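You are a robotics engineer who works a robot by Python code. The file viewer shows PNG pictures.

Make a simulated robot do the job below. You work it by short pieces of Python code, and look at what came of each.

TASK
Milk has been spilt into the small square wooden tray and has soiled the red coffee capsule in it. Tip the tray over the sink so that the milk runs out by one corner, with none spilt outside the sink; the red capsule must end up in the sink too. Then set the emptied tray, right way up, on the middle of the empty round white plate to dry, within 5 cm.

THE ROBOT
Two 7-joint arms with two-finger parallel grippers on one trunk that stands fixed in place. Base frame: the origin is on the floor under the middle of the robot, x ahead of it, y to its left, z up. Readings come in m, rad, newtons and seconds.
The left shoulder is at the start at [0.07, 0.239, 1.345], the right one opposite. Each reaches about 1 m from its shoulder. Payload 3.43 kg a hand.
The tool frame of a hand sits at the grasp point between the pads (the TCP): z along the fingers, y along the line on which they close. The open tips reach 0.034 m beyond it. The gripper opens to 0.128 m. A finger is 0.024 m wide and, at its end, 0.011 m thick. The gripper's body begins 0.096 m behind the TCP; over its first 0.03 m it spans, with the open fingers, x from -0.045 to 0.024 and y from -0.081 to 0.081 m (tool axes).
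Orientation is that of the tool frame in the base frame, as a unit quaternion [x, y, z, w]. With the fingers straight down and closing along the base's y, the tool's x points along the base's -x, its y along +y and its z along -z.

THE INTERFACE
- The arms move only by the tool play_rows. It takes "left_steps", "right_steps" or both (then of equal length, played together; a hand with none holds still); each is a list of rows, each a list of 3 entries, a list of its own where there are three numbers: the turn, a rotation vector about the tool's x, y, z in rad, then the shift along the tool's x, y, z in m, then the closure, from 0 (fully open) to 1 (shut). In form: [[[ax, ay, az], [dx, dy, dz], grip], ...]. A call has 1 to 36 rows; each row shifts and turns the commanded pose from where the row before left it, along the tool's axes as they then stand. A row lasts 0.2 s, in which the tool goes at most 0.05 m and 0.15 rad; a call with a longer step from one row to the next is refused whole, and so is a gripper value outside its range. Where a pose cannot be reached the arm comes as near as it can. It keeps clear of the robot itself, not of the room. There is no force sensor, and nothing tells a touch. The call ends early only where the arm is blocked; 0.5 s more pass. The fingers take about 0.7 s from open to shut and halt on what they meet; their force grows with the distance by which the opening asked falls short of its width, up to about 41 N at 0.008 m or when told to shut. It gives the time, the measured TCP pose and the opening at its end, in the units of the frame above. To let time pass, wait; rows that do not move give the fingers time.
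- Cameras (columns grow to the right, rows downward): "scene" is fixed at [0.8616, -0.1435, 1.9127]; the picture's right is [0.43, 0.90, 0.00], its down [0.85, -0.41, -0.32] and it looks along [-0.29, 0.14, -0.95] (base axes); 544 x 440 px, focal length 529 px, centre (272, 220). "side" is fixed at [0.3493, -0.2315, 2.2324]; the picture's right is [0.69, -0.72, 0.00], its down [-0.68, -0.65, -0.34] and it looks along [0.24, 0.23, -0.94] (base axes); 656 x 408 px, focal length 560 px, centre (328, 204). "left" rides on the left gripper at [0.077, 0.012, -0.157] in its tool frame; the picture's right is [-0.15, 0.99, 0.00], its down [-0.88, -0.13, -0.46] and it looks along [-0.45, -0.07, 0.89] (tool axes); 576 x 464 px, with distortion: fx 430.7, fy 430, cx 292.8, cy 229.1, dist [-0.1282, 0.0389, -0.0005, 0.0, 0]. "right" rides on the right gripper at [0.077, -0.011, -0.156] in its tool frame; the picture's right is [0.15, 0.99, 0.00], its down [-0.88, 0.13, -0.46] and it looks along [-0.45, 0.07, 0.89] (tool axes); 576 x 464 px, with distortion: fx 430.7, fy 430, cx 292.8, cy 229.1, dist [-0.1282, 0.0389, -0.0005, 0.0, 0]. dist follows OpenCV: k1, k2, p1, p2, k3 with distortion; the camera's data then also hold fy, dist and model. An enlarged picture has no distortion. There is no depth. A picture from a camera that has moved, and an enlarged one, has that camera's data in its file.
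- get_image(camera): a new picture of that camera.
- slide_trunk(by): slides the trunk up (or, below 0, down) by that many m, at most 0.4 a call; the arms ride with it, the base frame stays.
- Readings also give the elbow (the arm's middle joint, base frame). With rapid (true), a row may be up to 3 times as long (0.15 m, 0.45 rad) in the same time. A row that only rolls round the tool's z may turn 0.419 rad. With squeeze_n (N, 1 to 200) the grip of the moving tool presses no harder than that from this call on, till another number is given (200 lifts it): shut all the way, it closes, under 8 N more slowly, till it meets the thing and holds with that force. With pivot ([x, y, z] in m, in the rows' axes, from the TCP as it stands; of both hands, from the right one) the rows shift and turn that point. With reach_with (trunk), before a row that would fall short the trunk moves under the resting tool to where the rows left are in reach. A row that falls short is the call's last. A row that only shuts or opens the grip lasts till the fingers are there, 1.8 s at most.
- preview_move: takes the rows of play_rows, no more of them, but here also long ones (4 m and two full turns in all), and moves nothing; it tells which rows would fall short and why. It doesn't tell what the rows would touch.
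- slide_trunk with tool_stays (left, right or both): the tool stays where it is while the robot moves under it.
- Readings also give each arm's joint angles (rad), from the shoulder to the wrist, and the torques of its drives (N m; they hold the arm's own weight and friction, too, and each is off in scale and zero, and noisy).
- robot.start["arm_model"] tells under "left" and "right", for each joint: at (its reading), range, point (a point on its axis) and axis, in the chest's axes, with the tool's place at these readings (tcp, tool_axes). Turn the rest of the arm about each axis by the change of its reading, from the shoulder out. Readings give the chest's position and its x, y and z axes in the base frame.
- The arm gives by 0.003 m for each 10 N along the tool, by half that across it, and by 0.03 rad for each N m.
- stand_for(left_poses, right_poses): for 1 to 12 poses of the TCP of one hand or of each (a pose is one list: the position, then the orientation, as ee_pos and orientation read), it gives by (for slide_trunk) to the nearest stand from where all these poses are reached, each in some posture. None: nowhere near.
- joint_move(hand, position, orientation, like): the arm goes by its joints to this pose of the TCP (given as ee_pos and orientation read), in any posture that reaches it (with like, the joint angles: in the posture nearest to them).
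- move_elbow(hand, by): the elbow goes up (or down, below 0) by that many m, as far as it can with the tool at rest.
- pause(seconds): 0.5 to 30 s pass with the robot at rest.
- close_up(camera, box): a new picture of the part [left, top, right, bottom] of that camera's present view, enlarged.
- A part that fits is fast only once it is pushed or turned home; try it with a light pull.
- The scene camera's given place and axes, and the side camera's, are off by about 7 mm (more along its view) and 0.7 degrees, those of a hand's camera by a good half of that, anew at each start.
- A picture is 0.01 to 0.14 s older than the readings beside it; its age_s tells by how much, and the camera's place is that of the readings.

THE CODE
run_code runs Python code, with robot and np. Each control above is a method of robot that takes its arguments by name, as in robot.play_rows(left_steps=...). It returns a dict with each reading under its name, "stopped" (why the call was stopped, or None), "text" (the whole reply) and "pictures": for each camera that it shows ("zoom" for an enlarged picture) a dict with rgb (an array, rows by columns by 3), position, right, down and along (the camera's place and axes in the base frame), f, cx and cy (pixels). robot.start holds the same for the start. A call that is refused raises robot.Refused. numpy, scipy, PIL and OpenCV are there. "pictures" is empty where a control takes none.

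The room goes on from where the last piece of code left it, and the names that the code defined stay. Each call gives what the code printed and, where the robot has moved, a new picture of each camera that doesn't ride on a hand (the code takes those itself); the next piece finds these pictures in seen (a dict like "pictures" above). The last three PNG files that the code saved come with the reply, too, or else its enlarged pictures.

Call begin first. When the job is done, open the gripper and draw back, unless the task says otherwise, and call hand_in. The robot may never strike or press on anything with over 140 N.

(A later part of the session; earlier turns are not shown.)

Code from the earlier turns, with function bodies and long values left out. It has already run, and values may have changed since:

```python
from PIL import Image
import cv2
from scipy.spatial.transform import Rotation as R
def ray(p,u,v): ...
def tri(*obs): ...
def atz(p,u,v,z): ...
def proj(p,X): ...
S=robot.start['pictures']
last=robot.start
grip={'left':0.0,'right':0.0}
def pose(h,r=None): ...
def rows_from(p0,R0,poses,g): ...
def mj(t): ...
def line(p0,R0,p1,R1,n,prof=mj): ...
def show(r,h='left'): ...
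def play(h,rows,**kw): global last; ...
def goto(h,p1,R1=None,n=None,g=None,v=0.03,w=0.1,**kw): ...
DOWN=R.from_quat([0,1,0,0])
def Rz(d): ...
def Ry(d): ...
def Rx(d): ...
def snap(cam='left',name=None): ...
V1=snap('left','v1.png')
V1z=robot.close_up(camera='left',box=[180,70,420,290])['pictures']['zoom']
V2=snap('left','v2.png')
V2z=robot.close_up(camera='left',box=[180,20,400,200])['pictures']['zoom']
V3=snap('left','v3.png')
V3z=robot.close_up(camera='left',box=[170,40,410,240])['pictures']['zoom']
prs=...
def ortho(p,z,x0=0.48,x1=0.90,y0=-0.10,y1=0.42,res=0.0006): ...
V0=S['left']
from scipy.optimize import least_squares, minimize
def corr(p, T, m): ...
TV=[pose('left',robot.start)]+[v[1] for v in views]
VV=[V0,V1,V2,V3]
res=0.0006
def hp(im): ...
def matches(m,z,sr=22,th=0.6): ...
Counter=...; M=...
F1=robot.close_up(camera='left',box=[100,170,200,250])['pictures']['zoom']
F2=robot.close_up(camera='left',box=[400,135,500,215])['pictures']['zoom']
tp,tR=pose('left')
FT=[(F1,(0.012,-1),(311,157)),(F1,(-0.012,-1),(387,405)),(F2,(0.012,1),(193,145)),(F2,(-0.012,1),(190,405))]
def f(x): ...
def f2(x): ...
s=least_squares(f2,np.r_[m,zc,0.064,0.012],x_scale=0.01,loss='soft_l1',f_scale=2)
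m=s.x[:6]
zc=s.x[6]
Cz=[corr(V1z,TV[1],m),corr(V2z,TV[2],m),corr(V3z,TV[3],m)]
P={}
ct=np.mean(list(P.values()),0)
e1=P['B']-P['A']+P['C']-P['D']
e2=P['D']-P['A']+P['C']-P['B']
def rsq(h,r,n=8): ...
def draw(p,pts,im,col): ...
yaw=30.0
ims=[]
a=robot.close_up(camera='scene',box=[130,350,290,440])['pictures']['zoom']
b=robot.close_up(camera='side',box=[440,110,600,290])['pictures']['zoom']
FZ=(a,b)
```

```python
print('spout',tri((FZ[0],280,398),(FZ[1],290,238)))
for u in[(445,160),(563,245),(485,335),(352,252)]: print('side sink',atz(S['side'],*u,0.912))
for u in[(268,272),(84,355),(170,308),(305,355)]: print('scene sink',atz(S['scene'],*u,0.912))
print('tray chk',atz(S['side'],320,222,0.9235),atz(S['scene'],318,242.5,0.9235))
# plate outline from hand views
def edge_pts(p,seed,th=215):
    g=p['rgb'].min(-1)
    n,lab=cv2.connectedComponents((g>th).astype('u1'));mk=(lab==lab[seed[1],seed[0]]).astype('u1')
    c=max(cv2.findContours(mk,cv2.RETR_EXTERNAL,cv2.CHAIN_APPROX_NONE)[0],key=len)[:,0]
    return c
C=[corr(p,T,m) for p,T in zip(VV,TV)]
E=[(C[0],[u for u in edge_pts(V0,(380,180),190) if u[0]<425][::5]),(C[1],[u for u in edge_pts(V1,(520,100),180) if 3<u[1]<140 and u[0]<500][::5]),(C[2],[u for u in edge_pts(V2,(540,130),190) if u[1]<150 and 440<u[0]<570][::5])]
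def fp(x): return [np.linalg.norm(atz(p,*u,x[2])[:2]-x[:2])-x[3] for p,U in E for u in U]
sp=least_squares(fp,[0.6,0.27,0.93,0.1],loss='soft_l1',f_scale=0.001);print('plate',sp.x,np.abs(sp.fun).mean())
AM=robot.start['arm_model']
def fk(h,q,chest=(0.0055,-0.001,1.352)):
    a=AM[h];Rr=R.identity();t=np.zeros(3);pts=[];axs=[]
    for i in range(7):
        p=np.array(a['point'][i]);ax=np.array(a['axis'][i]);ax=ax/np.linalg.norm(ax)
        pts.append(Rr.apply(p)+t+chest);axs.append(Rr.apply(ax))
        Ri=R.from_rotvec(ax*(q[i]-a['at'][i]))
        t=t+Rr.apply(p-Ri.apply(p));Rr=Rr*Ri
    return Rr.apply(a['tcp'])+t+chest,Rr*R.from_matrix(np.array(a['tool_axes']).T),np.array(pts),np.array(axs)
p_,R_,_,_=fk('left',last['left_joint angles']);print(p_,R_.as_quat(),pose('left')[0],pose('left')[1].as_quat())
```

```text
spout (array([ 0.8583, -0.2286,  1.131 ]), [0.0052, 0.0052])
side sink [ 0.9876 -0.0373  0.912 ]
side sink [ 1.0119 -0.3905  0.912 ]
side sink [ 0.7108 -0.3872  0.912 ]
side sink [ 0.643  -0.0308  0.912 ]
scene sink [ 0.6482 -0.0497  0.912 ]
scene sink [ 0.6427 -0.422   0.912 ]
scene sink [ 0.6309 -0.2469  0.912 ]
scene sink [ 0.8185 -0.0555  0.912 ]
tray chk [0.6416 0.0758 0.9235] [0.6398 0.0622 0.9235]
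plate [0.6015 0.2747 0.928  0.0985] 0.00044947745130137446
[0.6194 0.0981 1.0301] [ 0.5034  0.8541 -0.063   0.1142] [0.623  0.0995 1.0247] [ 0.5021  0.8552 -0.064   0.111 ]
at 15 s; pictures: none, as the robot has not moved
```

```python
lo,hi=np.array(AM['left']['range']).T
def ik(h,p,Rr,q0,it=60):
    q=np.array(q0,float)
    for k in range(it):
        pp,RR,pts,axs=fk(h,q);e=np.r_[p-pp,(Rr*RR.inv()).as_rotvec()*0.3]
        J=np.r_[np.cross(axs,pp-pts).T,axs.T*0.3]
        Ji=J.T@np.linalg.inv(J@J.T+1e-4*np.eye(6))
        g=-((q-(lo+hi)/2)/((hi-lo)/2))**7*0.05
        q=np.clip(q+np.clip(Ji@e+(np.eye(7)-Ji@J)@g*(k<5),-0.3,0.3),lo,hi)
        if k>5 and np.linalg.norm(e)<1e-4:break
    return q,np.linalg.norm(e)
ct=np.array([0.6382,0.0707,0.9235]);ZC=0.9095
def grasp(alpha,yaw=-60,clear=0.003):
    Rg=Rz(yaw)*Ry(-alpha)*DOWN*Rz(180)
    corner=np.array([ct[0],ct[1],ZC+clear])
    return corner-Rg.apply([-0.012,0,0.034]),Rg
hand_pts=np.array([[x,y,z] for x in(-0.045,0.024) for y in(-0.081,0.081) for z in(-0.096,-0.126)]+[[x,y,z] for x in(0.06,0.105) for y in(-0.02,0.04) for z in(-0.14,-0.19)]+[[0.055*np.cos(a),0.055*np.sin(a),z] for a in np.arange(8)*np.pi/4 for z in(-0.18,-0.29)])
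def pour_pose(pg,Rg,lip0,lip,dyaw,th,d0=-105):
    d=np.radians(d0+dyaw);ax=np.array([-np.sin(d),np.cos(d),0])
    Q=R.from_rotvec(ax*np.radians(th))*Rz(dyaw)
    return lip+Q.apply(pg-lip0),Q*Rg
lip0=ct+Rz(-105).apply([0.068,0,0])
for alpha in(40,):
  pg,Rg=grasp(alpha);print(pg,Rg.as_matrix())
  q0=np.array(last['left_joint angles']);q0[6]+=np.pi
  qg,e=ik('left',pg,Rg,q0);print('grasp',qg,e)
  for dyaw in(0,-20,-40):
    q=qg;print('dyaw',dyaw)
    for th in(0,20,40,60,80,100,120,140):
        p,Rr=pour_pose(pg,Rg,lip0,np.array([0.75,-0.20,0.965]),dyaw,th)
        q,e=ik('left',p,Rr,q);hp_=Rr.apply(hand_pts)+p;pts=fk('left',q)[2]
        print(th,q.round(2),round(e,4),'tcp',p.round(3),'z',Rr.apply([0,0,1]).round(2),'low',hp_[hp_[:,2].argmin()].round(3),'elb',pts[3].round(2))
```

```text
[0.6319 0.0817 0.9463] [[ 0.383  -0.866   0.3214]
 [-0.6634 -0.5    -0.5567]
 [ 0.6428  0.     -0.766 ]]
grasp [ 1.0687  0.7074 -1.4781  1.7827 -2.0307  0.7269  0.0621] 5.572805726991591e-08
dyaw 0
0 [ 1.21  0.14 -1.44  1.13 -1.86  0.79 -0.1 ] 0.0 tcp [ 0.761 -0.123  0.988] z [ 0.32 -0.56 -0.77] low [0.783 0.    1.032] elb [0.47 0.27 1.21]
20 [ 1.36  0.02 -1.6   1.13 -2.02  1.02  0.08] 0.0 tcp [ 0.758 -0.135  1.013] z [ 0.4  -0.28 -0.88] low [ 0.636 -0.108  1.058] elb [0.49 0.22 1.26]
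40 [ 1.45 -0.17 -1.73  0.99 -2.08  1.25  0.08] 0.0 tcp [ 0.753 -0.155  1.032] z [ 0.48  0.02 -0.88] low [ 0.627 -0.142  1.073] elb [0.48 0.13 1.3 ]
60 [ 1.43 -0.4  -1.8   0.68 -2.2   1.44 -0.07] 0.0263 tcp [ 0.746 -0.18   1.043] z [ 0.55  0.3  -0.78] low [ 0.638 -0.244  1.064] elb [0.45 0.04 1.29]
80 [ 1.28 -0.4  -1.75  0.23 -2.59  1.52 -0.32] 0.1868 tcp [ 0.739 -0.206  1.045] z [ 0.61  0.53 -0.58] low [ 0.63  -0.273  1.034] elb [0.43 0.04 1.24]
100 [ 1.18 -0.4  -1.83  0.42 -2.84  1.85 -0.37] 0.3661 tcp [ 0.732 -0.232  1.037] z [ 0.65  0.69 -0.31] low [ 0.655 -0.386  0.985] elb [0.42 0.04 1.2 ]
120 [ 1.18 -0.4  -2.18  0.42 -2.63  1.85 -0.37] 0.3813 tcp [ 0.726 -0.254  1.02 ] z [ 0.67  0.74 -0.01] low [ 0.656 -0.381  0.914] elb [0.42 0.05 1.19]
140 [ 1.23 -0.1  -2.14  0.42 -2.59  2.01 -0.22] 0.4021 tcp [ 0.722 -0.269  0.997] z [0.66 0.69 0.29] low [ 0.631 -0.387  0.835] elb [0.46 0.17 1.19]
dyaw -20
0 [ 1.27 -0.03 -1.43  0.63 -1.31  0.94 -0.96] 0.0 tcp [ 0.787 -0.132  0.988] z [ 0.11 -0.63 -0.77] low [ 0.85  -0.023  1.032] elb [0.48 0.2  1.23]
20 [ 1.42 -0.02 -1.71  0.9  -1.59  0.87 -0.55] 0.0 tcp [ 0.78  -0.142  1.013] z [ 0.28 -0.4  -0.88] low [ 0.674 -0.074  1.058] elb [0.49 0.2  1.29]
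40 [ 1.55 -0.13 -1.91  1.01 -1.84  0.96 -0.25] 0.0 tcp [ 0.768 -0.159  1.032] z [ 0.46 -0.14 -0.88] low [ 0.654 -0.103  1.073] elb [0.49 0.15 1.33]
60 [ 1.59 -0.3  -2.05  0.99 -2.01  1.15 -0.12] 0.0 tcp [ 0.753 -0.179  1.043] z [ 0.62  0.1  -0.78] low [ 0.63  -0.203  1.064] elb [0.47 0.08 1.35]
80 [ 1.41 -0.4  -1.93  0.84 -2.43  1.46 -0.24] 0.0341 tcp [ 0.737 -0.202  1.045] z [ 0.76  0.29 -0.58] low [ 0.613 -0.227  1.034] elb [0.45 0.04 1.28]
100 [ 1.2  -0.4  -1.89  0.63 -2.86  1.62 -0.4 ] 0.1606 tcp [ 0.722 -0.224  1.037] z [ 0.85  0.42 -0.31] low [ 0.597 -0.342  0.985] elb [0.42 0.04 1.21]
120 [ 1.17 -0.4  -2.25  0.58 -2.86  1.88 -0.37] 0.3247 tcp [ 0.709 -0.243  1.02 ] z [ 0.88  0.47 -0.01] low [ 0.6   -0.338  0.914] elb [0.42 0.05 1.19]
140 [ 0.92 -0.4  -2.57  0.36 -2.86  1.82 -0.48] 0.401 tcp [ 0.7   -0.255  0.997] z [0.85 0.43 0.29] low [ 0.574 -0.335  0.835] elb [0.36 0.06 1.1 ]
dyaw -40
0 [ 1.38 -0.4  -1.14  0.03 -1.16  1.4  -1.74] 0.1868 tcp [ 0.808 -0.149  0.988] z [-0.11 -0.63 -0.77] low [ 0.904 -0.068  1.032] elb [0.45 0.04 1.29]
20 [ 1.38 -0.38 -1.38  0.03 -1.4   1.11 -1.58] 0.0119 tcp [ 0.798 -0.156  1.013] z [ 0.13 -0.47 -0.88] low [ 0.722 -0.056  1.058] elb [0.45 0.05 1.29]
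40 [ 1.43 -0.09 -1.67  0.91 -1.84  0.96 -0.82] 0.0 tcp [ 0.781 -0.167  1.032] z [ 0.38 -0.29 -0.88] low [ 0.693 -0.076  1.073] elb [0.49 0.17 1.29]
60 [ 1.52 -0.15 -1.89  1.13 -2.18  1.03 -0.43] 0.0 tcp [ 0.76  -0.182  1.043] z [ 0.62 -0.12 -0.78] low [ 0.636 -0.162  1.064] elb [0.49 0.15 1.32]
80 [ 1.55 -0.27 -2.07  1.2  -2.44  1.22 -0.21] 0.0 tcp [ 0.737 -0.198  1.045] z [ 0.81  0.02 -0.58] low [ 0.611 -0.179  1.034] elb [0.47 0.09 1.33]
100 [ 1.45 -0.4  -2.2   1.14 -2.68  1.46 -0.18] 0.0011 tcp [ 0.716 -0.213  1.037] z [ 0.94  0.11 -0.31] low [ 0.558 -0.281  0.985] elb [0.45 0.05 1.29]
120 [ 1.29 -0.4  -2.37  0.96 -2.86  1.63 -0.23] 0.1076 tcp [ 0.697 -0.226  1.02 ] z [ 0.99  0.14 -0.01] low [ 0.562 -0.278  0.914] elb [0.43 0.05 1.22]
140 [ 1.07 -0.4  -2.57  0.67 -2.86  1.73 -0.27] 0.2362 tcp [ 0.685 -0.235  0.997] z [0.95 0.11 0.29] low [ 0.539 -0.267  0.835] elb [0.4  0.06 1.14]
at 15 s; pictures: none, as the robot has not moved
```

```python
import time,itertools
def rod(a,t):
    K=np.array([[0,-a[2],a[1]],[a[2],0,-a[0]],[-a[1],a[0],0]]);return np.eye(3)+np.sin(t)*K+(1-np.cos(t))*K@K
AMn={h:(np.array(a['point']),np.array(a['axis'])/np.linalg.norm(a['axis'],axis=1)[:,None],np.array(a['at']),np.array(a['tcp']),R.from_matrix(np.array(a['tool_axes']).T).as_matrix()) for h,a in AM.items()}
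def fkm(h,q,cz):
    Pp,Ax,at,tcp,TA=AMn[h];Rr=np.eye(3);t=np.array([0.008,0,cz-0.005]);pts=np.zeros((7,3));axs=np.zeros((7,3))
    for i in range(7):
        pts[i]=Rr@Pp[i]+t;axs[i]=Rr@Ax[i];Ri=rod(Ax[i],q[i]-at[i]);t=t+Rr@(Pp[i]-Ri@Pp[i]);Rr=Rr@Ri
    return Rr@tcp+t,Rr@TA,pts,axs
def ikm(h,p,Rm,q0,cz,it=40,ns=8):
    q=np.array(q0,float)
    for k in range(it):
        pp,RR,pts,axs=fkm(h,q,cz);e=np.r_[p-pp,cv2.Rodrigues(Rm@RR.T)[0].ravel()*0.3]
        if k>ns and np.linalg.norm(e)<3e-4:break
        J=np.r_[np.cross(axs,pp-pts).T,axs.T*0.3]
        Ji=J.T@np.linalg.inv(J@J.T+1e-4*np.eye(6))
        g=0.15*(np.exp(-(q-lo)/0.25)-np.exp(-(hi-q)/0.25))
        q=np.clip(q+np.clip(Ji@e+(np.eye(7)-Ji@J)@g*(k<ns),-0.3,0.3),lo,hi)
    return q,np.linalg.norm(e),pts
def grasp(alpha,yaw,flip,clear=0.003):
    Rg=Rz(yaw)*Ry(-alpha)*DOWN*Rz(180*flip)
    corner=np.array([ct[0],ct[1],ZC+clear])
    return corner-Rg.apply([-0.012 if flip else 0.012,0,0.034]),Rg
def pour_pose(pg,Rg,d0,lip,head,th):
    lip0=ct+Rz(d0).apply([0.068,0,0]);d=np.radians(d0);ax=np.array([-np.sin(d),np.cos(d),0])
    Q=R.from_rotvec(ax*np.radians(th));z=(Q*Rg).apply([0,0,1])
    dy=head-np.degrees(np.arctan2(z[1],z[0]));Q=Rz(dy)*Q
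    return lip+Q.apply(pg-lip0),Q*Rg,(d0+dy+180)%360-180
t0=time.time();out=[]
for h,yaw,heads in(('left',-60,(-50,-30,-10)),('left',30,(-30,-10)),('right',30,(-30,-10,10,30))):
  for flip,alpha,cz in itertools.product((0,1),(45,),(1.35,1.22)):
    pg,Rg=grasp(alpha,yaw,flip);best=None
    for j7 in(-2,0,2):
        q0=np.array(robot.start[h+'_joint angles']);q0[6]=j7
        qg,e,pts=ikm(h,pg,Rg.as_matrix(),q0,cz,80,40)
        if e<1e-3: best=qg;break
    if best is None: print(h,yaw,flip,cz,'no grasp');continue
    for sg,head in itertools.product((-45,45),heads):
        q=best;mg=min((q-lo).min(),(hi-q).min());mg0=mg;low=9;E=0;el=9
        for th in range(0,131,13):
            p,Rr,dd=pour_pose(pg,Rg,yaw+sg,np.array([0.76,-0.20,0.975]),head,th)
            q,e,pts=ikm(h,p,Rr.as_matrix(),q,cz,ns=25 if th==0 else 8);E=max(E,e);mg=min(mg,(q-lo).min(),(hi-q).min());low=min(low,(Rr.apply(hand_pts)+p)[:,2].min());el=min(el,pts[3][2])
            if E>0.01:break
        if E<0.002: out.append((round(mg,2),round(mg0,2),h,yaw,flip,cz,sg,head,round(low,3),round(el,2),best.round(1),q.round(1)))
for o in sorted(out,key=lambda o:-o[0])[:30]:print(*o)
print(time.time()-t0)
```

```text
0.29 0.55 left -60 1 1.22 45 -50 0.909 0.89 [ 1.3  0.8 -1.5  2.  -1.9  0.8  0.2] [ 0.6  0.1 -0.7  1.6 -2.4  0.4  2.4]
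0.27 0.7 left -60 1 1.35 45 -50 0.909 1.02 [ 0.9  0.7 -1.3  1.8 -2.1  0.7 -0. ] [ 0.7  0.2 -1.1  1.3 -2.1 -0.1  2.2]
0.23 0.23 right 30 1 1.22 -45 30 0.898 0.9 [ 1.   0.3 -1.2  2.  -2.6  1.4  0.9] [ 0.3  0.7 -0.3  1.9 -2.2  0.3  2.4]
0.21 0.4 left -60 0 1.35 45 -50 0.931 1.03 [ 1.4  0.7 -2.1  1.8 -2.3  0.3 -2.6] [ 0.7  0.2 -1.   1.3 -2.4 -0.1 -0.7]
0.19 0.33 right 30 0 1.22 -45 30 0.931 0.94 [ 1.4  0.4 -1.7  2.  -2.5  1.2 -1.8] [ 0.4  0.8 -0.5  1.9 -2.6  0.2 -0.2]
0.16 0.18 left -60 0 1.22 45 -50 0.931 0.91 [ 1.6  0.8 -1.9  2.  -1.9  0.5 -2.8] [ 0.7  0.2 -0.8  1.6 -2.6  0.3 -0.4]
0.1 0.23 right 30 1 1.22 45 30 0.909 0.9 [ 1.   0.3 -1.2  2.  -2.6  1.4  0.9] [ 0.3  0.7 -0.4  2.  -2.7  0.3 -2.2]
0.08 0.08 right 30 0 1.35 -45 30 0.931 1.05 [ 1.2  0.3 -1.8  1.8 -2.8  1.1 -1.8] [ 0.3  0.7 -0.7  1.6 -2.4 -0.1 -0.5]
0.05 0.7 left -60 1 1.35 -45 -50 0.898 0.99 [ 0.9  0.7 -1.3  1.8 -2.1  0.7 -0. ] [ 0.6  0.1 -0.9  1.4 -2.6  0.  -2.6]
0.03 0.23 right 30 1 1.22 45 -30 0.909 1.19 [ 1.   0.3 -1.2  2.  -2.6  1.4  0.9] [ 1.8  0.  -2.5  1.8 -2.6  2.   0. ]
0.02 0.02 right 30 1 1.35 -45 30 0.898 1.03 [ 0.8  0.3 -1.3  1.8 -2.8  1.2  0.9] [ 0.5  0.8 -0.9  1.6 -1.9 -0.3  2.2]
0.02 0.02 right 30 1 1.35 45 30 0.909 1.01 [ 0.8  0.3 -1.3  1.8 -2.8  1.2  0.9] [ 0.2  0.6 -0.5  1.7 -2.6 -0.  -2.5]
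0.01 0.55 left -60 1 1.22 -45 -50 0.898 0.89 [ 1.3  0.8 -1.5  2.  -1.9  0.8  0.2] [ 0.6  0.1 -0.8  1.7 -2.8  0.4 -2.4]
0.01 0.02 right 30 1 1.35 45 -30 0.909 1.24 [ 0.8  0.3 -1.3  1.8 -2.8  1.2  0.9] [ 1.5 -0.  -2.6  1.6 -2.8  2.   0.1]
0.0 0.18 left -60 0 1.22 45 -10 0.931 1.18 [ 1.6  0.8 -1.9  2.  -1.9  0.5 -2.8] [ 1.8 -0.4 -2.5  1.6 -2.9  1.6  2. ]
0.0 0.39 left 30 0 1.22 45 -10 0.931 1.23 [ 1.8  0.1 -2.1  1.9 -2.1  1.6 -0.7] [ 1.8 -0.4 -2.5  1.6 -2.9  1.6  2. ]
3.9262194633483887
at 15 s; pictures: none, as the robot has not moved
```

```python
goto('left',[0.60,0.11,1.10],Rz(-50)*DOWN)
goto('left',[0.60,0.11,1.10],Rz(35)*DOWN,w=0.14)
goto('left',[0.60,0.11,1.10],Rz(120)*DOWN,w=0.14)
pg,Rg=grasp(45,-60,1)
print(pg,Rg.as_quat())
goto('left',pg+[0,0,0.07],Rg)
V4=snap('left','v4.png');T4=pose('left')
```

```text
t 16.7 stopped None pos [0.6001, 0.1107, 1.0993] q [0.424, 0.906, -0.002, 0.001] w 0.128 
  j [1.569, 0.513, -1.599, 1.77, -1.578, 1.538, -2.761] elbow [0.4596, 0.4241, 1.3488] chest [0.0064, -0.0017, 1.3487]
t 21.1 stopped None pos [0.5989, 0.109, 1.0999] q [-0.299, 0.954, 0.002, -0.001] w 0.128 
  j [1.546, 0.508, -1.583, 1.765, -1.595, 1.553, -1.279] elbow [0.4614, 0.4165, 1.3494] chest [0.0055, -0.0008, 1.3566]
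t 25.6 stopped None pos [0.6019, 0.1096, 1.1] q [0.867, -0.498, 0.0, 0.001] w 0.128 
  j [1.52, 0.511, -1.559, 1.763, -1.62, 1.564, 0.209] elbow [0.461, 0.4193, 1.3435] chest [0.005, -0.0013, 1.361]
[0.6304 0.0842 0.945 ] [ 0.8001 -0.4619  0.3314  0.1913]
t 29.2 stopped None pos [0.6288, 0.0846, 1.0148] q [0.8, -0.462, 0.331, 0.192] w 0.128 
  j [1.093, 0.775, -1.405, 1.899, -2.011, 0.731, 0.089] elbow [0.3608, 0.5149, 1.2121] chest [0.0049, -0.0005, 1.3616]
at 29 s; pictures: scene, side, v4.png
```

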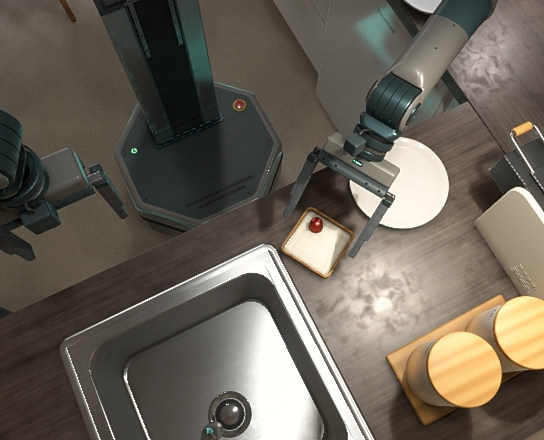

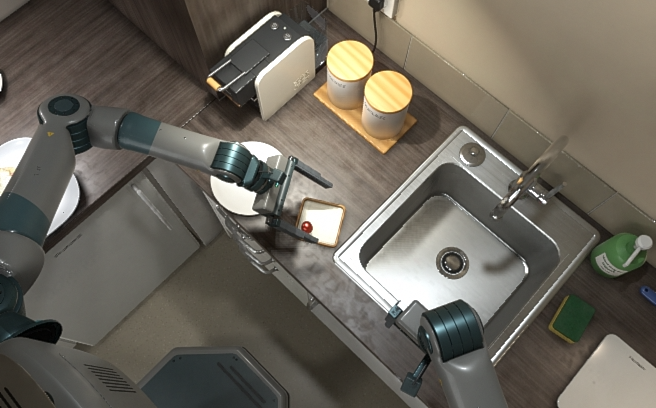

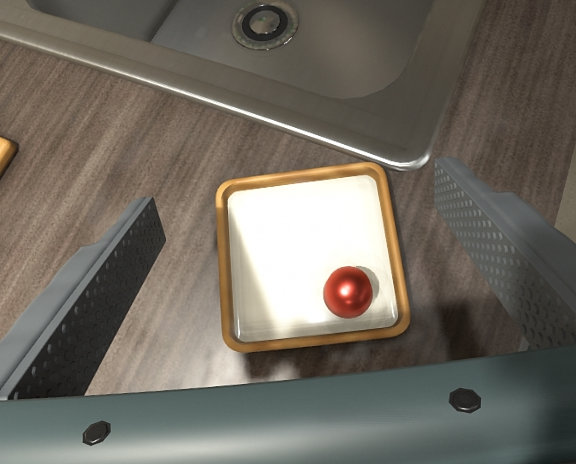

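```python
V4z=robot.close_up(camera='left',box=[190,150,440,360])['pictures']['zoom']
VV=[V0,V1,V2,V3,V4];TV=TV[:4]+[T4]
def matches(m,z,pairs,sr=14,th=0.55):
    C=[corr(p,T,m) for p,T in zip(VV,TV)]
    O=[ortho(p,z) for p in C];H=[hp(o) for o in O]
    def ok(o,i,j,h):
        a=o[i-h:i+h,j-h:j+h].astype(float);g=a.mean(-1)
        return g.min()>40 and g.max()<200 and np.percentile(a[...,0]-a[...,2],3)>4 and (a[...,0]-a[...,2]).max()<45
    out=[];h=24
    for a,b in pairs:
        for i in range(h+sr,700-h-sr,20):
            for j in range(h+sr,860-h-sr,20):
                if not(ok(O[a],i,j,h+4) and ok(O[b],i,j,h+4)):continue
                c=cv2.matchTemplate(H[b][i-h-sr:i+h+sr,j-h-sr:j+h+sr],H[a][i-h:i+h,j-h:j+h],cv2.TM_CCOEFF_NORMED)
                _,mx,_,(dj,di)=cv2.minMaxLoc(c)
                if mx<th or di in(0,2*sr) or dj in(0,2*sr):continue
                sdi=0.5*(c[di-1,dj]-c[di+1,dj])/(c[di-1,dj]-2*mx+c[di+1,dj]);sdj=0.5*(c[di,dj-1]-c[di,dj+1])/(c[di,dj-1]-2*mx+c[di,dj+1])
                Xa=[0.48+i*res,-0.10+j*res,z];Xb=[0.48+(i+di+sdi-sr)*res,-0.10+(j+dj+sdj-sr)*res,z]
                out.append((a,b,proj(C[a],Xa),proj(C[b],Xb),mx))
    return out
M=matches(m,zc,[(1,0),(1,2),(1,3),(2,3),(0,2),(0,3),(4,0),(4,1),(4,2),(4,3)]);print(Counter((a,b) for a,b,*_ in M))
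# with per-view reading noise
def f3(x):
    C=[corr(p,T,x[:6]+x[9+6*i:15+6*i]) for i,(p,T) in enumerate(zip(VV,TV))]
    r=[(atz(C[a],*ua,x[6])-atz(C[b],*ub,x[6]))[:2]/0.0008 for a,b,ua,ub,_ in M[::2]]
    ft=[(proj(corr(F,TV[3],x),TV[3][0]+TV[3][1].apply([np.sign(a)*x[8],sg*x[7],0.034]))-u)/3 for F,(a,sg),u in FT]
    nz=x[9:].reshape(-1,6)/([0.002]*3+[0.0005]*3)
    return np.r_[np.ravel(r),nz.ravel(),np.ravel(ft),x[:3]/0.005,x[3:6]/0.004,(x[7]-0.0643)/0.0004,(x[8]-0.012)/0.001]
s=least_squares(f3,np.r_[m,zc,0.064,0.012,np.zeros(30)],x_scale=0.01,loss='soft_l1',f_scale=1.5,max_nfev=15);print(s.x[:9],s.x[9:].reshape(-1,6),s.fun[-16:],np.median(np.abs(s.fun[:-46]))*0.8)
m2=s.x[:6]
p=corr(V4z,T4,m2);im=V4z['rgb'].copy()
q=rsq(0.053,0.009);draw(p,Rz(30).apply(np.c_[q,np.zeros(len(q))])+[ct[0],ct[1],0.9225],im,(0,255,0));Image.fromarray(im).save('t.png')
def lipat(th):
    k=np.clip((th-50)/70,0,1);k=k*k*(3-2*k)
    return np.array([0.785,-0.195,0.965])*(1-k)+np.array([0.76,-0.195,1.0])*k
def PP(th,dz=0): 
    p,Rr,_=pour_pose(pg,Rg,-15,lipat(th)+[0,0,dz],-50,th);return p,Rr
p0,R0=pose('left')
path=[PP(th) for th in range(0,131,10)]
print(robot.preview_move(left_steps=rows_from(p0,R0,path,0))['text'])
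for th in range(0,131,10):
    p,Rr=PP(th);hp_=Rr.apply(hand_pts)+p;print(th,p,pour_pose(pg,Rg,-15,lipat(th),-50,th)[2].round(),hp_[hp_[:,2].argmin()])
```

```text
Counter({(0, 2): 315, (1, 0): 177, (4, 0): 149, (1, 2): 142, (4, 2): 80, (4, 1): 72, (0, 3): 67, (1, 3): 48, (2, 3): 47, (4, 3): 39})
[ 0.0023  0.003  -0.0034  0.0001  0.0003  0.0077  0.9081  0.0643  0.0117] [[-0.0002 -0.0017 -0.0011 -0.0003  0.0002  0.0001]
 [ 0.0011  0.0006  0.0011  0.0003 -0.0004  0.0002]
 [ 0.0002 -0.0014 -0.0001 -0.0001 -0.     -0.0001]
 [-0.0006  0.0013 -0.0013 -0.0003  0.0002  0.0001]
 [-0.0003 -0.0007  0.0004 -0.0003  0.0001 -0.0005]] [-0.3776  0.226   0.2635 -0.9797 -0.3346 -0.4732  0.2236  0.4007  0.4671
  0.6068 -0.6753  0.0281  0.0654  1.9266  0.0961 -0.3225] 0.050440499650132586
every row is in reach
0 [ 0.7073 -0.1772  0.9865] -5.0 [ 0.7052 -0.0487  1.0226]
10 [ 0.7104 -0.1886  0.9999] 4.0 [ 0.6958 -0.0615  1.0377]
20 [ 0.7176 -0.2023  1.0122] 15.0 [ 0.6834 -0.0791  1.0507]
30 [ 0.7299 -0.2152  1.0231] 31.0 [ 0.6698 -0.1023  1.061 ]
40 [ 0.7457 -0.2224  1.0323] 48.0 [ 0.6592 -0.1274  1.0684]
50 [ 0.76   -0.2209  1.0394] 64.0 [ 0.6538 -0.1473  1.0727]
60 [ 0.7679 -0.2126  1.0461] 76.0 [ 0.6978 -0.1083  1.0701]
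70 [ 0.7685 -0.2007  1.0535] 85.0 [ 0.6837 -0.1054  1.0626]
80 [ 0.7641 -0.1876  1.0603] 91.0 [ 0.6698 -0.1014  1.0541]
90 [ 0.7571 -0.1745  1.0652] 95.0 [ 0.6571 -0.0976  1.0439]
100 [ 0.7495 -0.1618  1.0671] 97.0 [ 0.6467 -0.0947  1.0314]
110 [ 0.743  -0.1501  1.0649] 99.0 [0.6859 0.0068 1.0088]
120 [ 0.7392 -0.1396  1.0577] 100.0 [0.6819 0.0044 0.9739]
130 [ 0.7376 -0.1306  1.0467] 100.0 [0.6511 0.035  0.9343]
at 29 s; pictures: scene, side, t.png
```

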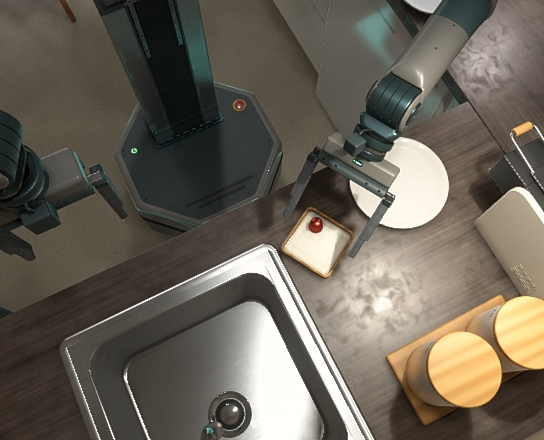

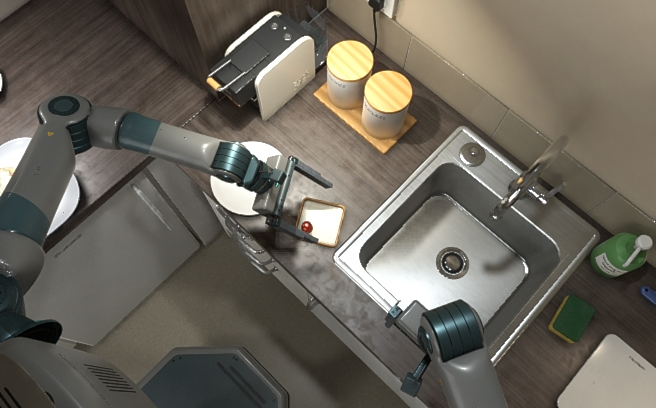

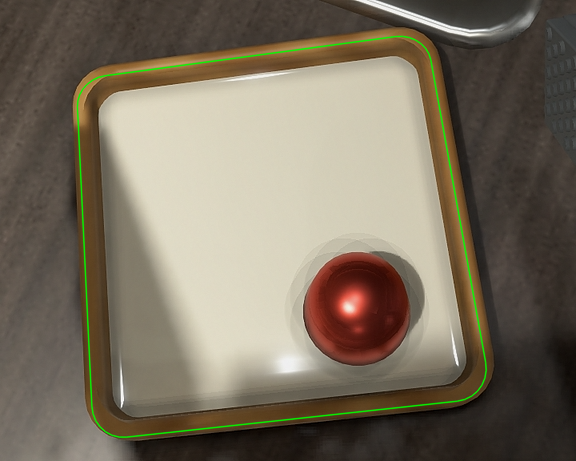

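```python
xs=s.x.copy();m=xs[:6];ZC=xs[6]
Cz=[corr(p,TV[i],m+xs[9+6*i:15+6*i]) for i,p in((1,V1z),(2,V2z),(3,V3z),(4,V4z))]
p4={'A':(481,393),'B':(105,426),'C':(91,82),'D':(422,39)}
for k,(a,b,c) in prs.items():
    P[k],e=tri((Cz[0],*a),(Cz[1],*b),(Cz[2],*c),(Cz[3],*p4[k]));print(k,P[k],e)
ct2=np.mean(list(P.values()),0);e1=P['B']-P['A']+P['C']-P['D'];e2=P['D']-P['A']+P['C']-P['B']
print(ct2,np.degrees(np.arctan2(e1[1],e1[0])),np.degrees(np.arctan2(e2[1],e2[0])))
ims=[]
for p in Cz:
    im=np.clip((p['rgb']/255.)**0.7*255,0,255).astype('u1').copy()
    for z,hw,col in((ct2[2]-0.002,0.0535,(0,255,0)),(ZC+0.001,0.050,(255,0,0))):
        q=rsq(hw,0.009);draw(p,Rz(30).apply(np.c_[q,np.zeros(len(q))])+[ct2[0],ct2[1],z],im,col)
    ims.append(im)
Image.fromarray(np.vstack([np.hstack(ims[:2]),np.hstack(ims[2:])])).save('t.png')
goto('left',*PP(0,0.02))
def tilt(ths,dz=0):
    p0,R0=pose('left');r=play('left',rows_from(p0,R0,[PP(t,dz) for t in ths],grip['left']));show(r)
    p,Rr=PP(ths[-1],dz);p1,R1=pose('left');print('  err',p1-p,np.degrees((R1*Rr.inv()).as_rotvec()))
for a in(0,30,60,90): tilt(np.linspace(a,a+30,11)[1:],0.02)
```

```text
A [0.5692 0.0894 0.9229] [0.0005, 0.0004, 0.0018, 0.0017]
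B [0.656  0.139  0.9237] [0.0022, 0.0009, 0.0027, 0.0004]
C [0.7059 0.0515 0.9231] [0.0016, 0.0008, 0.0014, 0.001]
D [0.6197 0.0025 0.9229] [0.0004, 0.0005, 0.0013, 0.0017]
[0.6377 0.0706 0.9232] 29.689771628702733 -60.037758872258074
t 33.2 stopped None pos [0.7086, -0.1775, 1.0065] q [0.837, -0.391, 0.345, 0.163] w 0.128 
  j [1.108, 0.122, -1.375, 1.412, -2.372, 0.89, 0.466] elbow [0.4572, 0.2585, 1.1768] chest [0.0065, -0.0024, 1.3608]
t 35.8 stopped None pos [0.7291, -0.2153, 1.0427] q [0.964, -0.047, 0.181, 0.19] w 0.128 
  j [1.192, -0.113, -1.192, 1.1, -2.229, 1.223, 1.002] elbow [0.4664, 0.1622, 1.2101] chest [0.0058, -0.0014, 1.3541]
  err [-0.0008 -0.0001 -0.0004] [ 0.2246 -0.2715  0.219 ]
t 38.4 stopped None pos [0.7672, -0.2134, 1.0666] q [0.867, 0.379, 0.091, 0.312] w 0.128 
  j [1.134, -0.131, -0.988, 1.066, -2.346, 1.185, 1.785] elbow [0.4609, 0.158, 1.1858] chest [0.0057, -0.0026, 1.3464]
  err [-0.0007 -0.0008  0.0005] [ 0.1865  0.1229 -0.1603]
t 40.9 stopped None pos [0.7576, -0.1732, 1.0866] q [0.684, 0.528, 0.021, 0.502] w 0.128 
  j [0.857, 0.005, -0.789, 1.433, -2.524, 0.965, 2.208] elbow [0.4075, 0.2194, 1.0826] chest [0.0054, -0.0023, 1.3464]
  err [0.0005 0.0013 0.0014] [-0.2739 -0.2235  0.0639]
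t 43.5 stopped None pos [0.7395, -0.1397, 1.0775] q [0.511, 0.529, -0.073, 0.674] w 0.128 
  j [0.602, 0.072, -0.684, 1.515, -2.374, 0.461, 2.176] elbow [0.333, 0.2474, 1.0036] chest [0.0044, -0.0025, 1.3458]
  err [ 0.0003 -0.0001 -0.0002] [ 0.0335  0.1258 -0.1839]
at 43 s; pictures: scene, side, t.png
```

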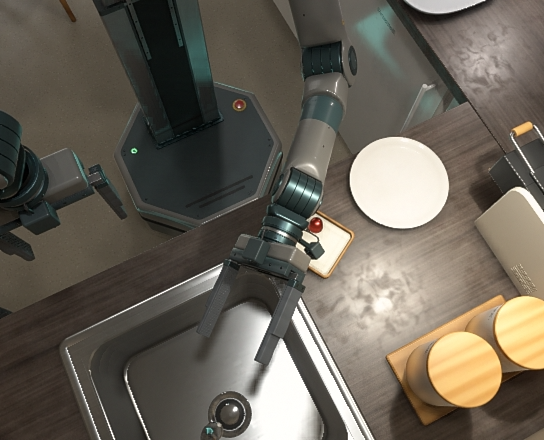

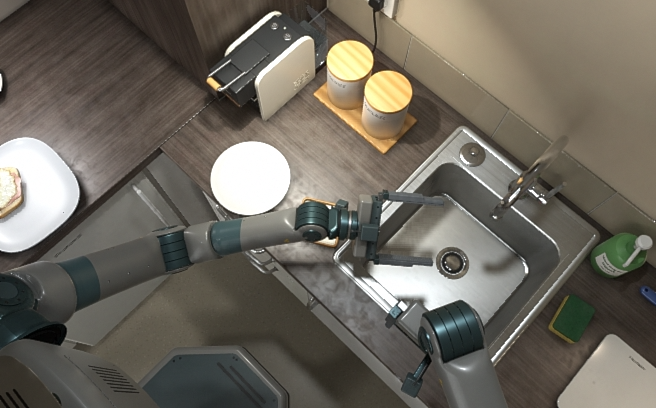

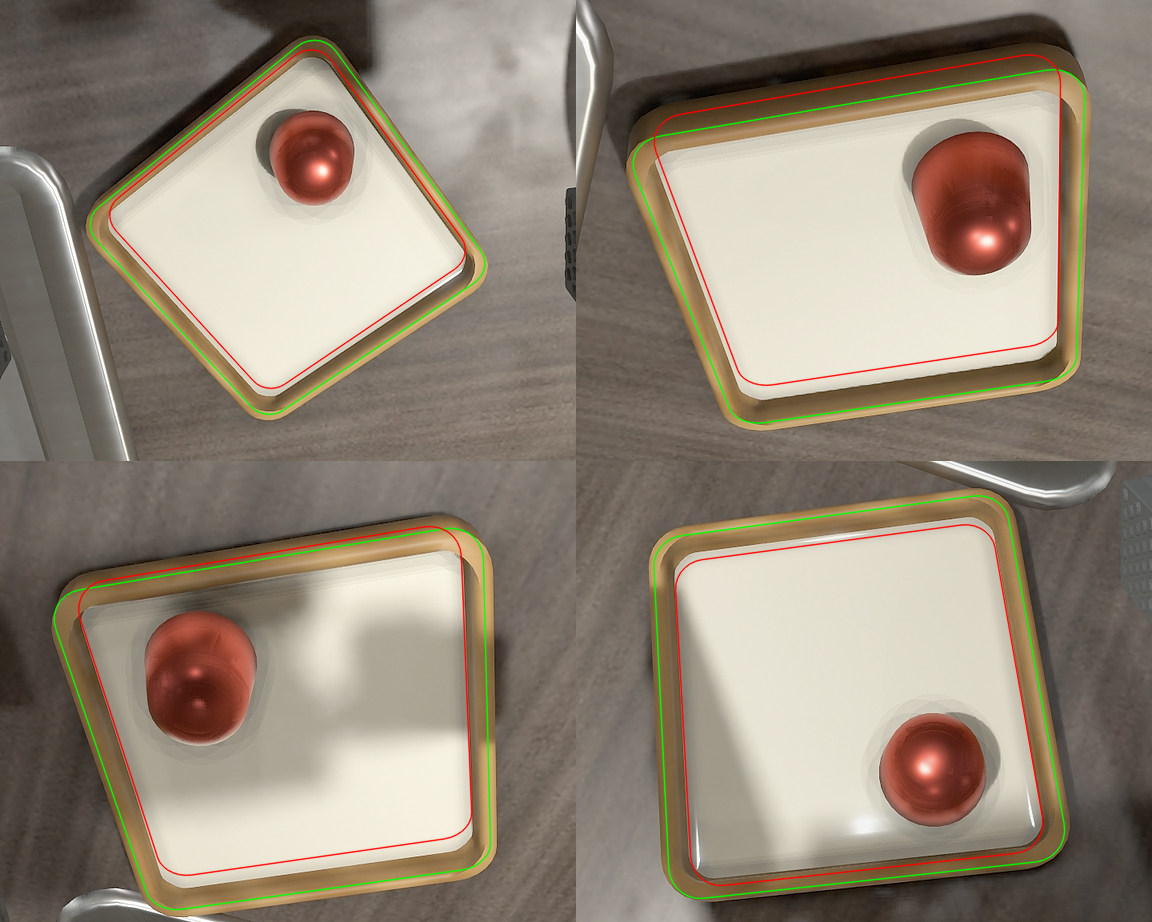

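```python
tilt(np.linspace(120,0,31)[1:],0.02)
ct=np.array([0.6379,0.0706,0.9245])
pg,Rg=grasp(45,-60,1,clear=0.003);print(pg)
goto('left',pg+[0,0,0.07],Rg)
goto('left',pg+[0,0,0.022],Rg,n=10)
V5=snap('left','v5.png');T5=pose('left')
```

```text
t 50.1 stopped None pos [0.7051, -0.1772, 1.0056] q [0.838, -0.39, 0.346, 0.162] w 0.128 
  j [1.117, 0.126, -1.358, 1.436, -2.368, 0.923, 0.473] elbow [0.462, 0.2598, 1.1621] chest [0.0048, -0.0029, 1.346]
  err [-0.0022 -0.     -0.0009] [0.0059 0.127  0.0473]
[0.6301 0.0841 0.9436]
t 54.0 stopped None pos [0.6314, 0.0854, 1.0143] q [0.801, -0.459, 0.334, 0.188] w 0.128 
  j [1.091, 0.775, -1.363, 1.918, -2.012, 0.771, 0.099] elbow [0.3652, 0.5156, 1.1971] chest [0.006, 0.0, 1.3442]
t 56.4 stopped None pos [0.6291, 0.0832, 0.9647] q [0.799, -0.463, 0.333, 0.191] w 0.128 
  j [1.031, 0.756, -1.403, 1.852, -2.047, 0.689, 0.056] elbow [0.3601, 0.5085, 1.1775] chest [0.0057, -0.0015, 1.3454]
at 56 s; pictures: scene, side, v5.png
```

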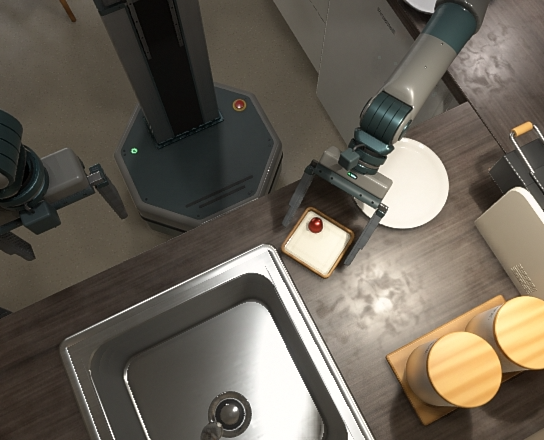

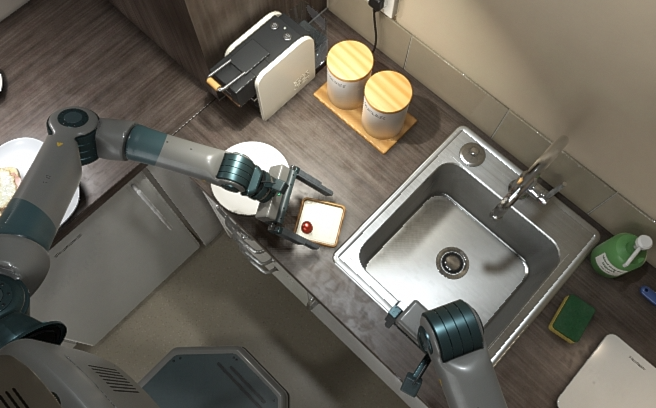

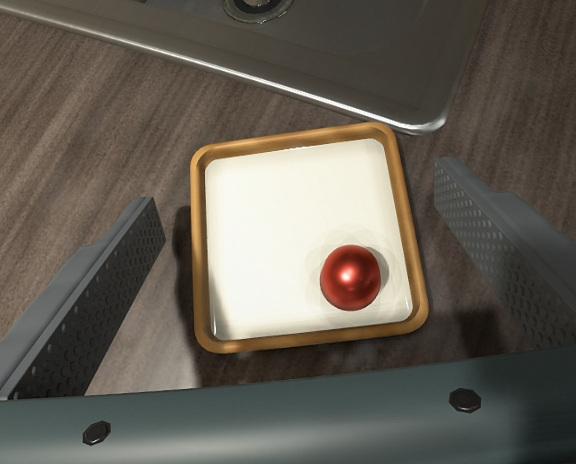

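```python
def tray_outline(p):
    hsv=cv2.cvtColor(p['rgb'],cv2.COLOR_RGB2HSV)
    mk=((hsv[...,1]>115)&(hsv[...,0]>8)&(hsv[...,0]<28)&(hsv[...,2]>55)).astype('u1')
    mk=cv2.morphologyEx(mk,cv2.MORPH_OPEN,np.ones((3,3)))
    cs=cv2.findContours(mk,cv2.RETR_EXTERNAL,cv2.CHAIN_APPROX_NONE)[0]
    return max(cs,key=len)[:,0]
def rel(p,T,z=0.9235):
    U=tray_outline(p);C=corr(p,T,m);X=np.array([atz(C,*u,z) for u in U])
    ty=T[1].apply([0,1,0]);ty[2]=0;ty/=np.linalg.norm(ty);tu=np.cross([0,0,1],ty)
    if tu@T[1].apply([0,0,1])<0: tu=-tu
    a=(X-T[0])@tu;b=(X-T[0])@ty;ac=(a.max()+a.min())/2
    print('u range',a.min().round(4),a.max().round(4),'mid',ac.round(4))
    for sg in(-1,1):
        k=(abs(a-ac)<0.038)&(sg*b>0.045);f_=np.polyfit(a[k]-ac,b[k],1);print('side',sg,'y',f_[1].round(4),'deg',np.degrees(f_[0]).round(2))
    return tu,ty
V5z=robot.close_up(camera='left',box=[120,80,480,370])['pictures']['zoom']
print(rel(V5z,T5))
goto('left',pg+[0,0,0.006],Rg,n=8);print(last['left_joint torques'])
V6z=robot.close_up(camera='left',box=[110,70,490,376])['pictures']['zoom'];T6=pose('left')
print(rel(V6z,T6))
```

```text
u range -0.0396 0.0719 mid 0.0161
side -1 y -0.0561 deg -0.09
side 1 y 0.0543 deg 0.09
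(array([ 0.4984, -0.867 ,  0.    ]), array([-0.867 , -0.4984,  0.    ]))
t 58.1 stopped None pos [0.6308, 0.0827, 0.9503] q [0.8, -0.463, 0.328, 0.195] w 0.128 
  j [1.014, 0.745, -1.408, 1.822, -2.035, 0.672, 0.03] elbow [0.3575, 0.5044, 1.1729] chest [0.0057, -0.0016, 1.3455]
[23.35, 3.01, 9.41, 3.8, 0.0, -0.7, -0.12]
u range -0.0403 0.0704 mid 0.015
side -1 y -0.0538 deg -0.32
side 1 y 0.0559 deg -0.17
(array([ 0.4952, -0.8688,  0.    ]), array([-0.8688, -0.4952,  0.    ]))
at 58 s; pictures: scene, side, 041_zoom.png, 043_zoom.png
```

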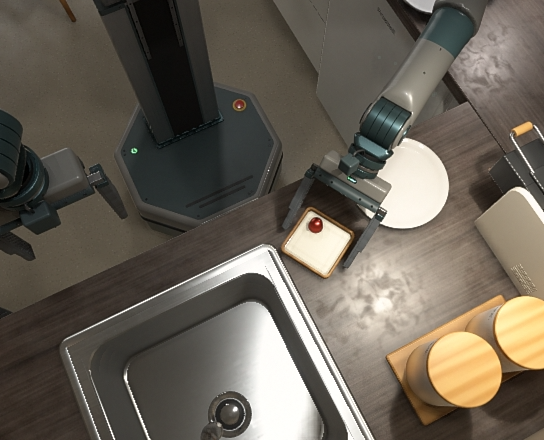

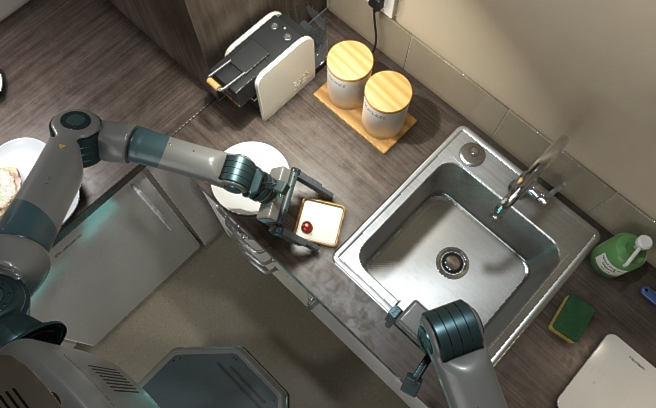

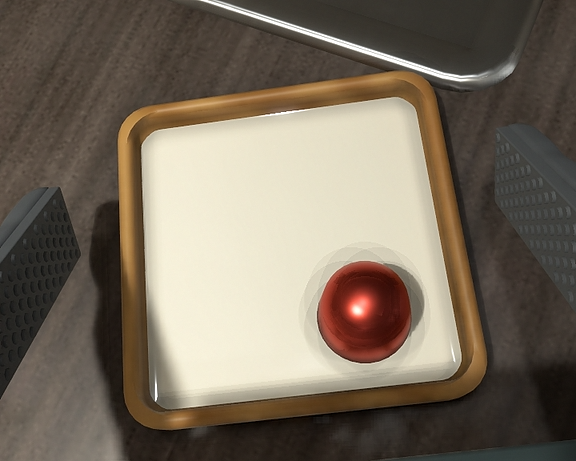

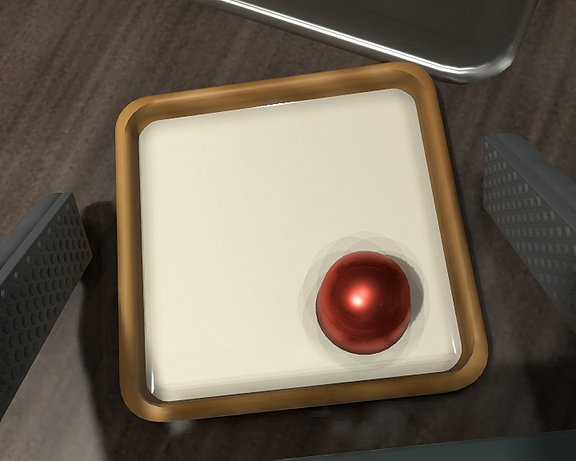

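```python
cmd=[pg+[0,0,0.006],Rg]
def cgo(p1,R1=None,n=10,g=None,**kw):
    global cmd
    R1=R1 if R1 is not None else cmd[1];p1=np.array(p1,float)
    g0=grip['left']
    if g is not None: grip['left']=g
    gs=np.linspace(g0,grip['left'],n+1)[1:]
    r=play('left',rows_from(cmd[0],cmd[1],line(cmd[0],cmd[1],p1,R1,n),gs),**kw);cmd=[p1,R1];show(r)
    p,Rr=pose('left');print('  err',p-p1,np.degrees((Rr*R1.inv()).as_rotvec()),'tq',r['left_joint torques'])
cgo(pg+Rg.apply([0,0.001,0]),n=6)
cgo(cmd[0],n=4,g=0.09,squeeze_n=25)
V7z=robot.close_up(camera='left',box=[110,70,490,376])['pictures']['zoom'];T7=pose('left')
print(rel(V7z,T7))
a=robot.close_up(camera='side',box=[275,180,365,260])
```

```text
t 59.4 stopped None pos [0.6309, 0.0835, 0.9442] q [0.8, -0.463, 0.328, 0.195] w 0.128 
  j [1.004, 0.744, -1.41, 1.815, -2.042, 0.663, 0.028] elbow [0.3602, 0.5017, 1.1683] chest [0.0057, -0.0016, 1.3454]
  err [ 0.0016 -0.0001  0.0006] [-0.1167  0.4795 -0.3165] tq [22.96, 2.99, 9.41, 4.29, -0.04, -0.61, 0.0]
t 60.4 stopped None pos [0.6302, 0.0832, 0.9433] q [0.8, -0.462, 0.327, 0.196] w 0.1164 
  j [1.005, 0.742, -1.41, 1.813, -2.037, 0.665, 0.023] elbow [0.3592, 0.5056, 1.1696] chest [0.0057, -0.0015, 1.3454]
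  err [ 0.0009 -0.0004 -0.0003] [-0.1936  0.6464 -0.2848] tq [24.05, 3.33, 9.35, 3.97, 0.09, -0.65, -0.08]
u range -0.0393 0.0721 mid 0.0164
side -1 y -0.055 deg -0.5
side 1 y 0.0552 deg -0.02
(array([ 0.4957, -0.8685,  0.    ]), array([-0.8685, -0.4957,  0.    ]))
at 60 s; pictures: scene, side, 047_zoom.png, 048_zoom.png
```

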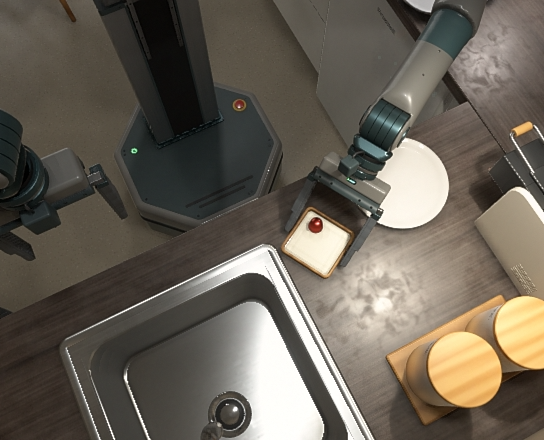

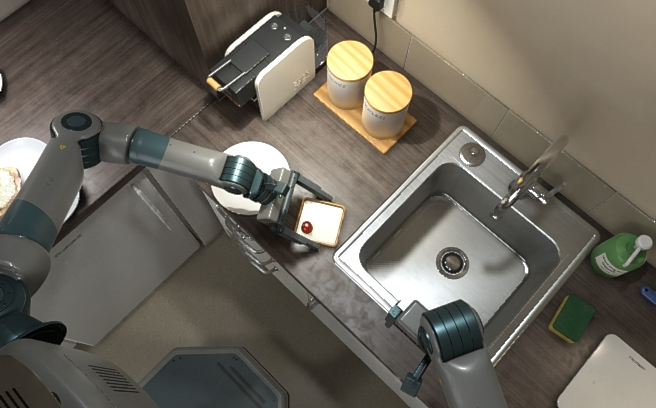

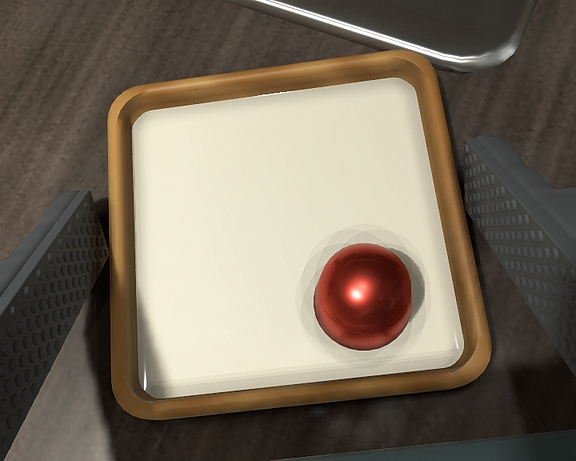

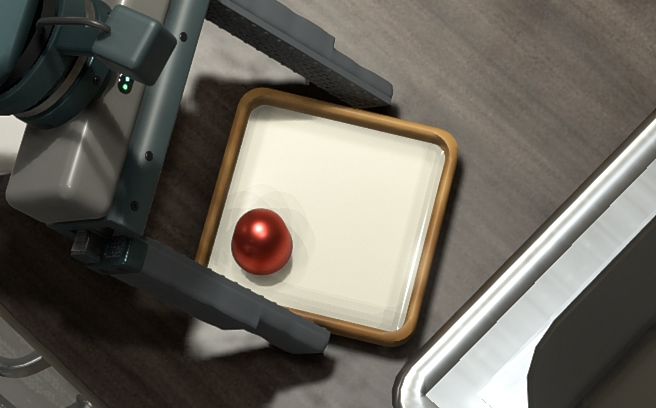

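```python
cgo(cmd[0],n=7,g=0.28,squeeze_n=25)
cgo(cmd[0],n=3)
V8z=robot.close_up(camera='left',box=[110,70,490,376])['pictures']['zoom'];T8=pose('left')
print(rel(V8z,T8))
pgrasp=cmd[0].copy();pmeas=T8[0].copy()
if last['left_gripper_width']>0.1:
    cgo(cmd[0]+[0,0,0.015],n=14)
    V9z=robot.close_up(camera='left',box=[110,70,490,376])['pictures']['zoom'];T9=pose('left')
    print(rel(V9z,T9,0.9235+0.015))
```

```text
t 62.7 stopped None pos [0.6289, 0.0824, 0.9433] q [0.801, -0.461, 0.329, 0.194] w 0.1097 
  j [1.004, 0.744, -1.41, 1.817, -2.042, 0.663, 0.026] elbow [0.3562, 0.5067, 1.1678] chest [0.0057, -0.0015, 1.3454]
  err [-0.0004 -0.0012 -0.0003] [-0.132   0.4167 -0.0202] tq [23.85, 2.53, 10.06, 3.95, -0.01, -0.61, -0.02]
t 63.4 stopped None pos [0.6289, 0.0819, 0.9432] q [0.801, -0.461, 0.329, 0.194] w 0.1097 
  j [1.004, 0.742, -1.408, 1.817, -2.046, 0.665, 0.028] elbow [0.3577, 0.5069, 1.1671] chest [0.0058, -0.0015, 1.3454]
  err [-0.0004 -0.0017 -0.0004] [-0.132   0.4167 -0.0202] tq [24.01, 3.29, 9.32, 4.93, 0.1, -0.68, -0.12]
u range -0.0397 0.0715 mid 0.0159
side -1 y -0.054 deg -0.27
side 1 y 0.0556 deg 0.1
(array([ 0.4997, -0.8662,  0.    ]), array([-0.8662, -0.4997,  0.    ]))
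t 66.5 stopped None pos [0.6295, 0.0826, 0.9588] q [0.801, -0.462, 0.328, 0.195] w 0.1097 
  j [1.021, 0.749, -1.398, 1.838, -2.032, 0.689, 0.038] elbow [0.3587, 0.5078, 1.1752] chest [0.0058, -0.0015, 1.3454]
  err [ 0.0002 -0.001   0.0002] [-0.1327  0.5392 -0.1718] tq [25.21, 4.41, 9.61, 4.56, 0.19, -0.75, -0.08]
u range -0.0394 0.0711 mid 0.0158
side -1 y -0.0542 deg -0.28
side 1 y 0.0547 deg 0.09
(array([ 0.4974, -0.8675,  0.    ]), array([-0.8675, -0.4974,  0.    ]))
at 67 s; pictures: scene, side, 052_zoom.png, 054_zoom.png
```

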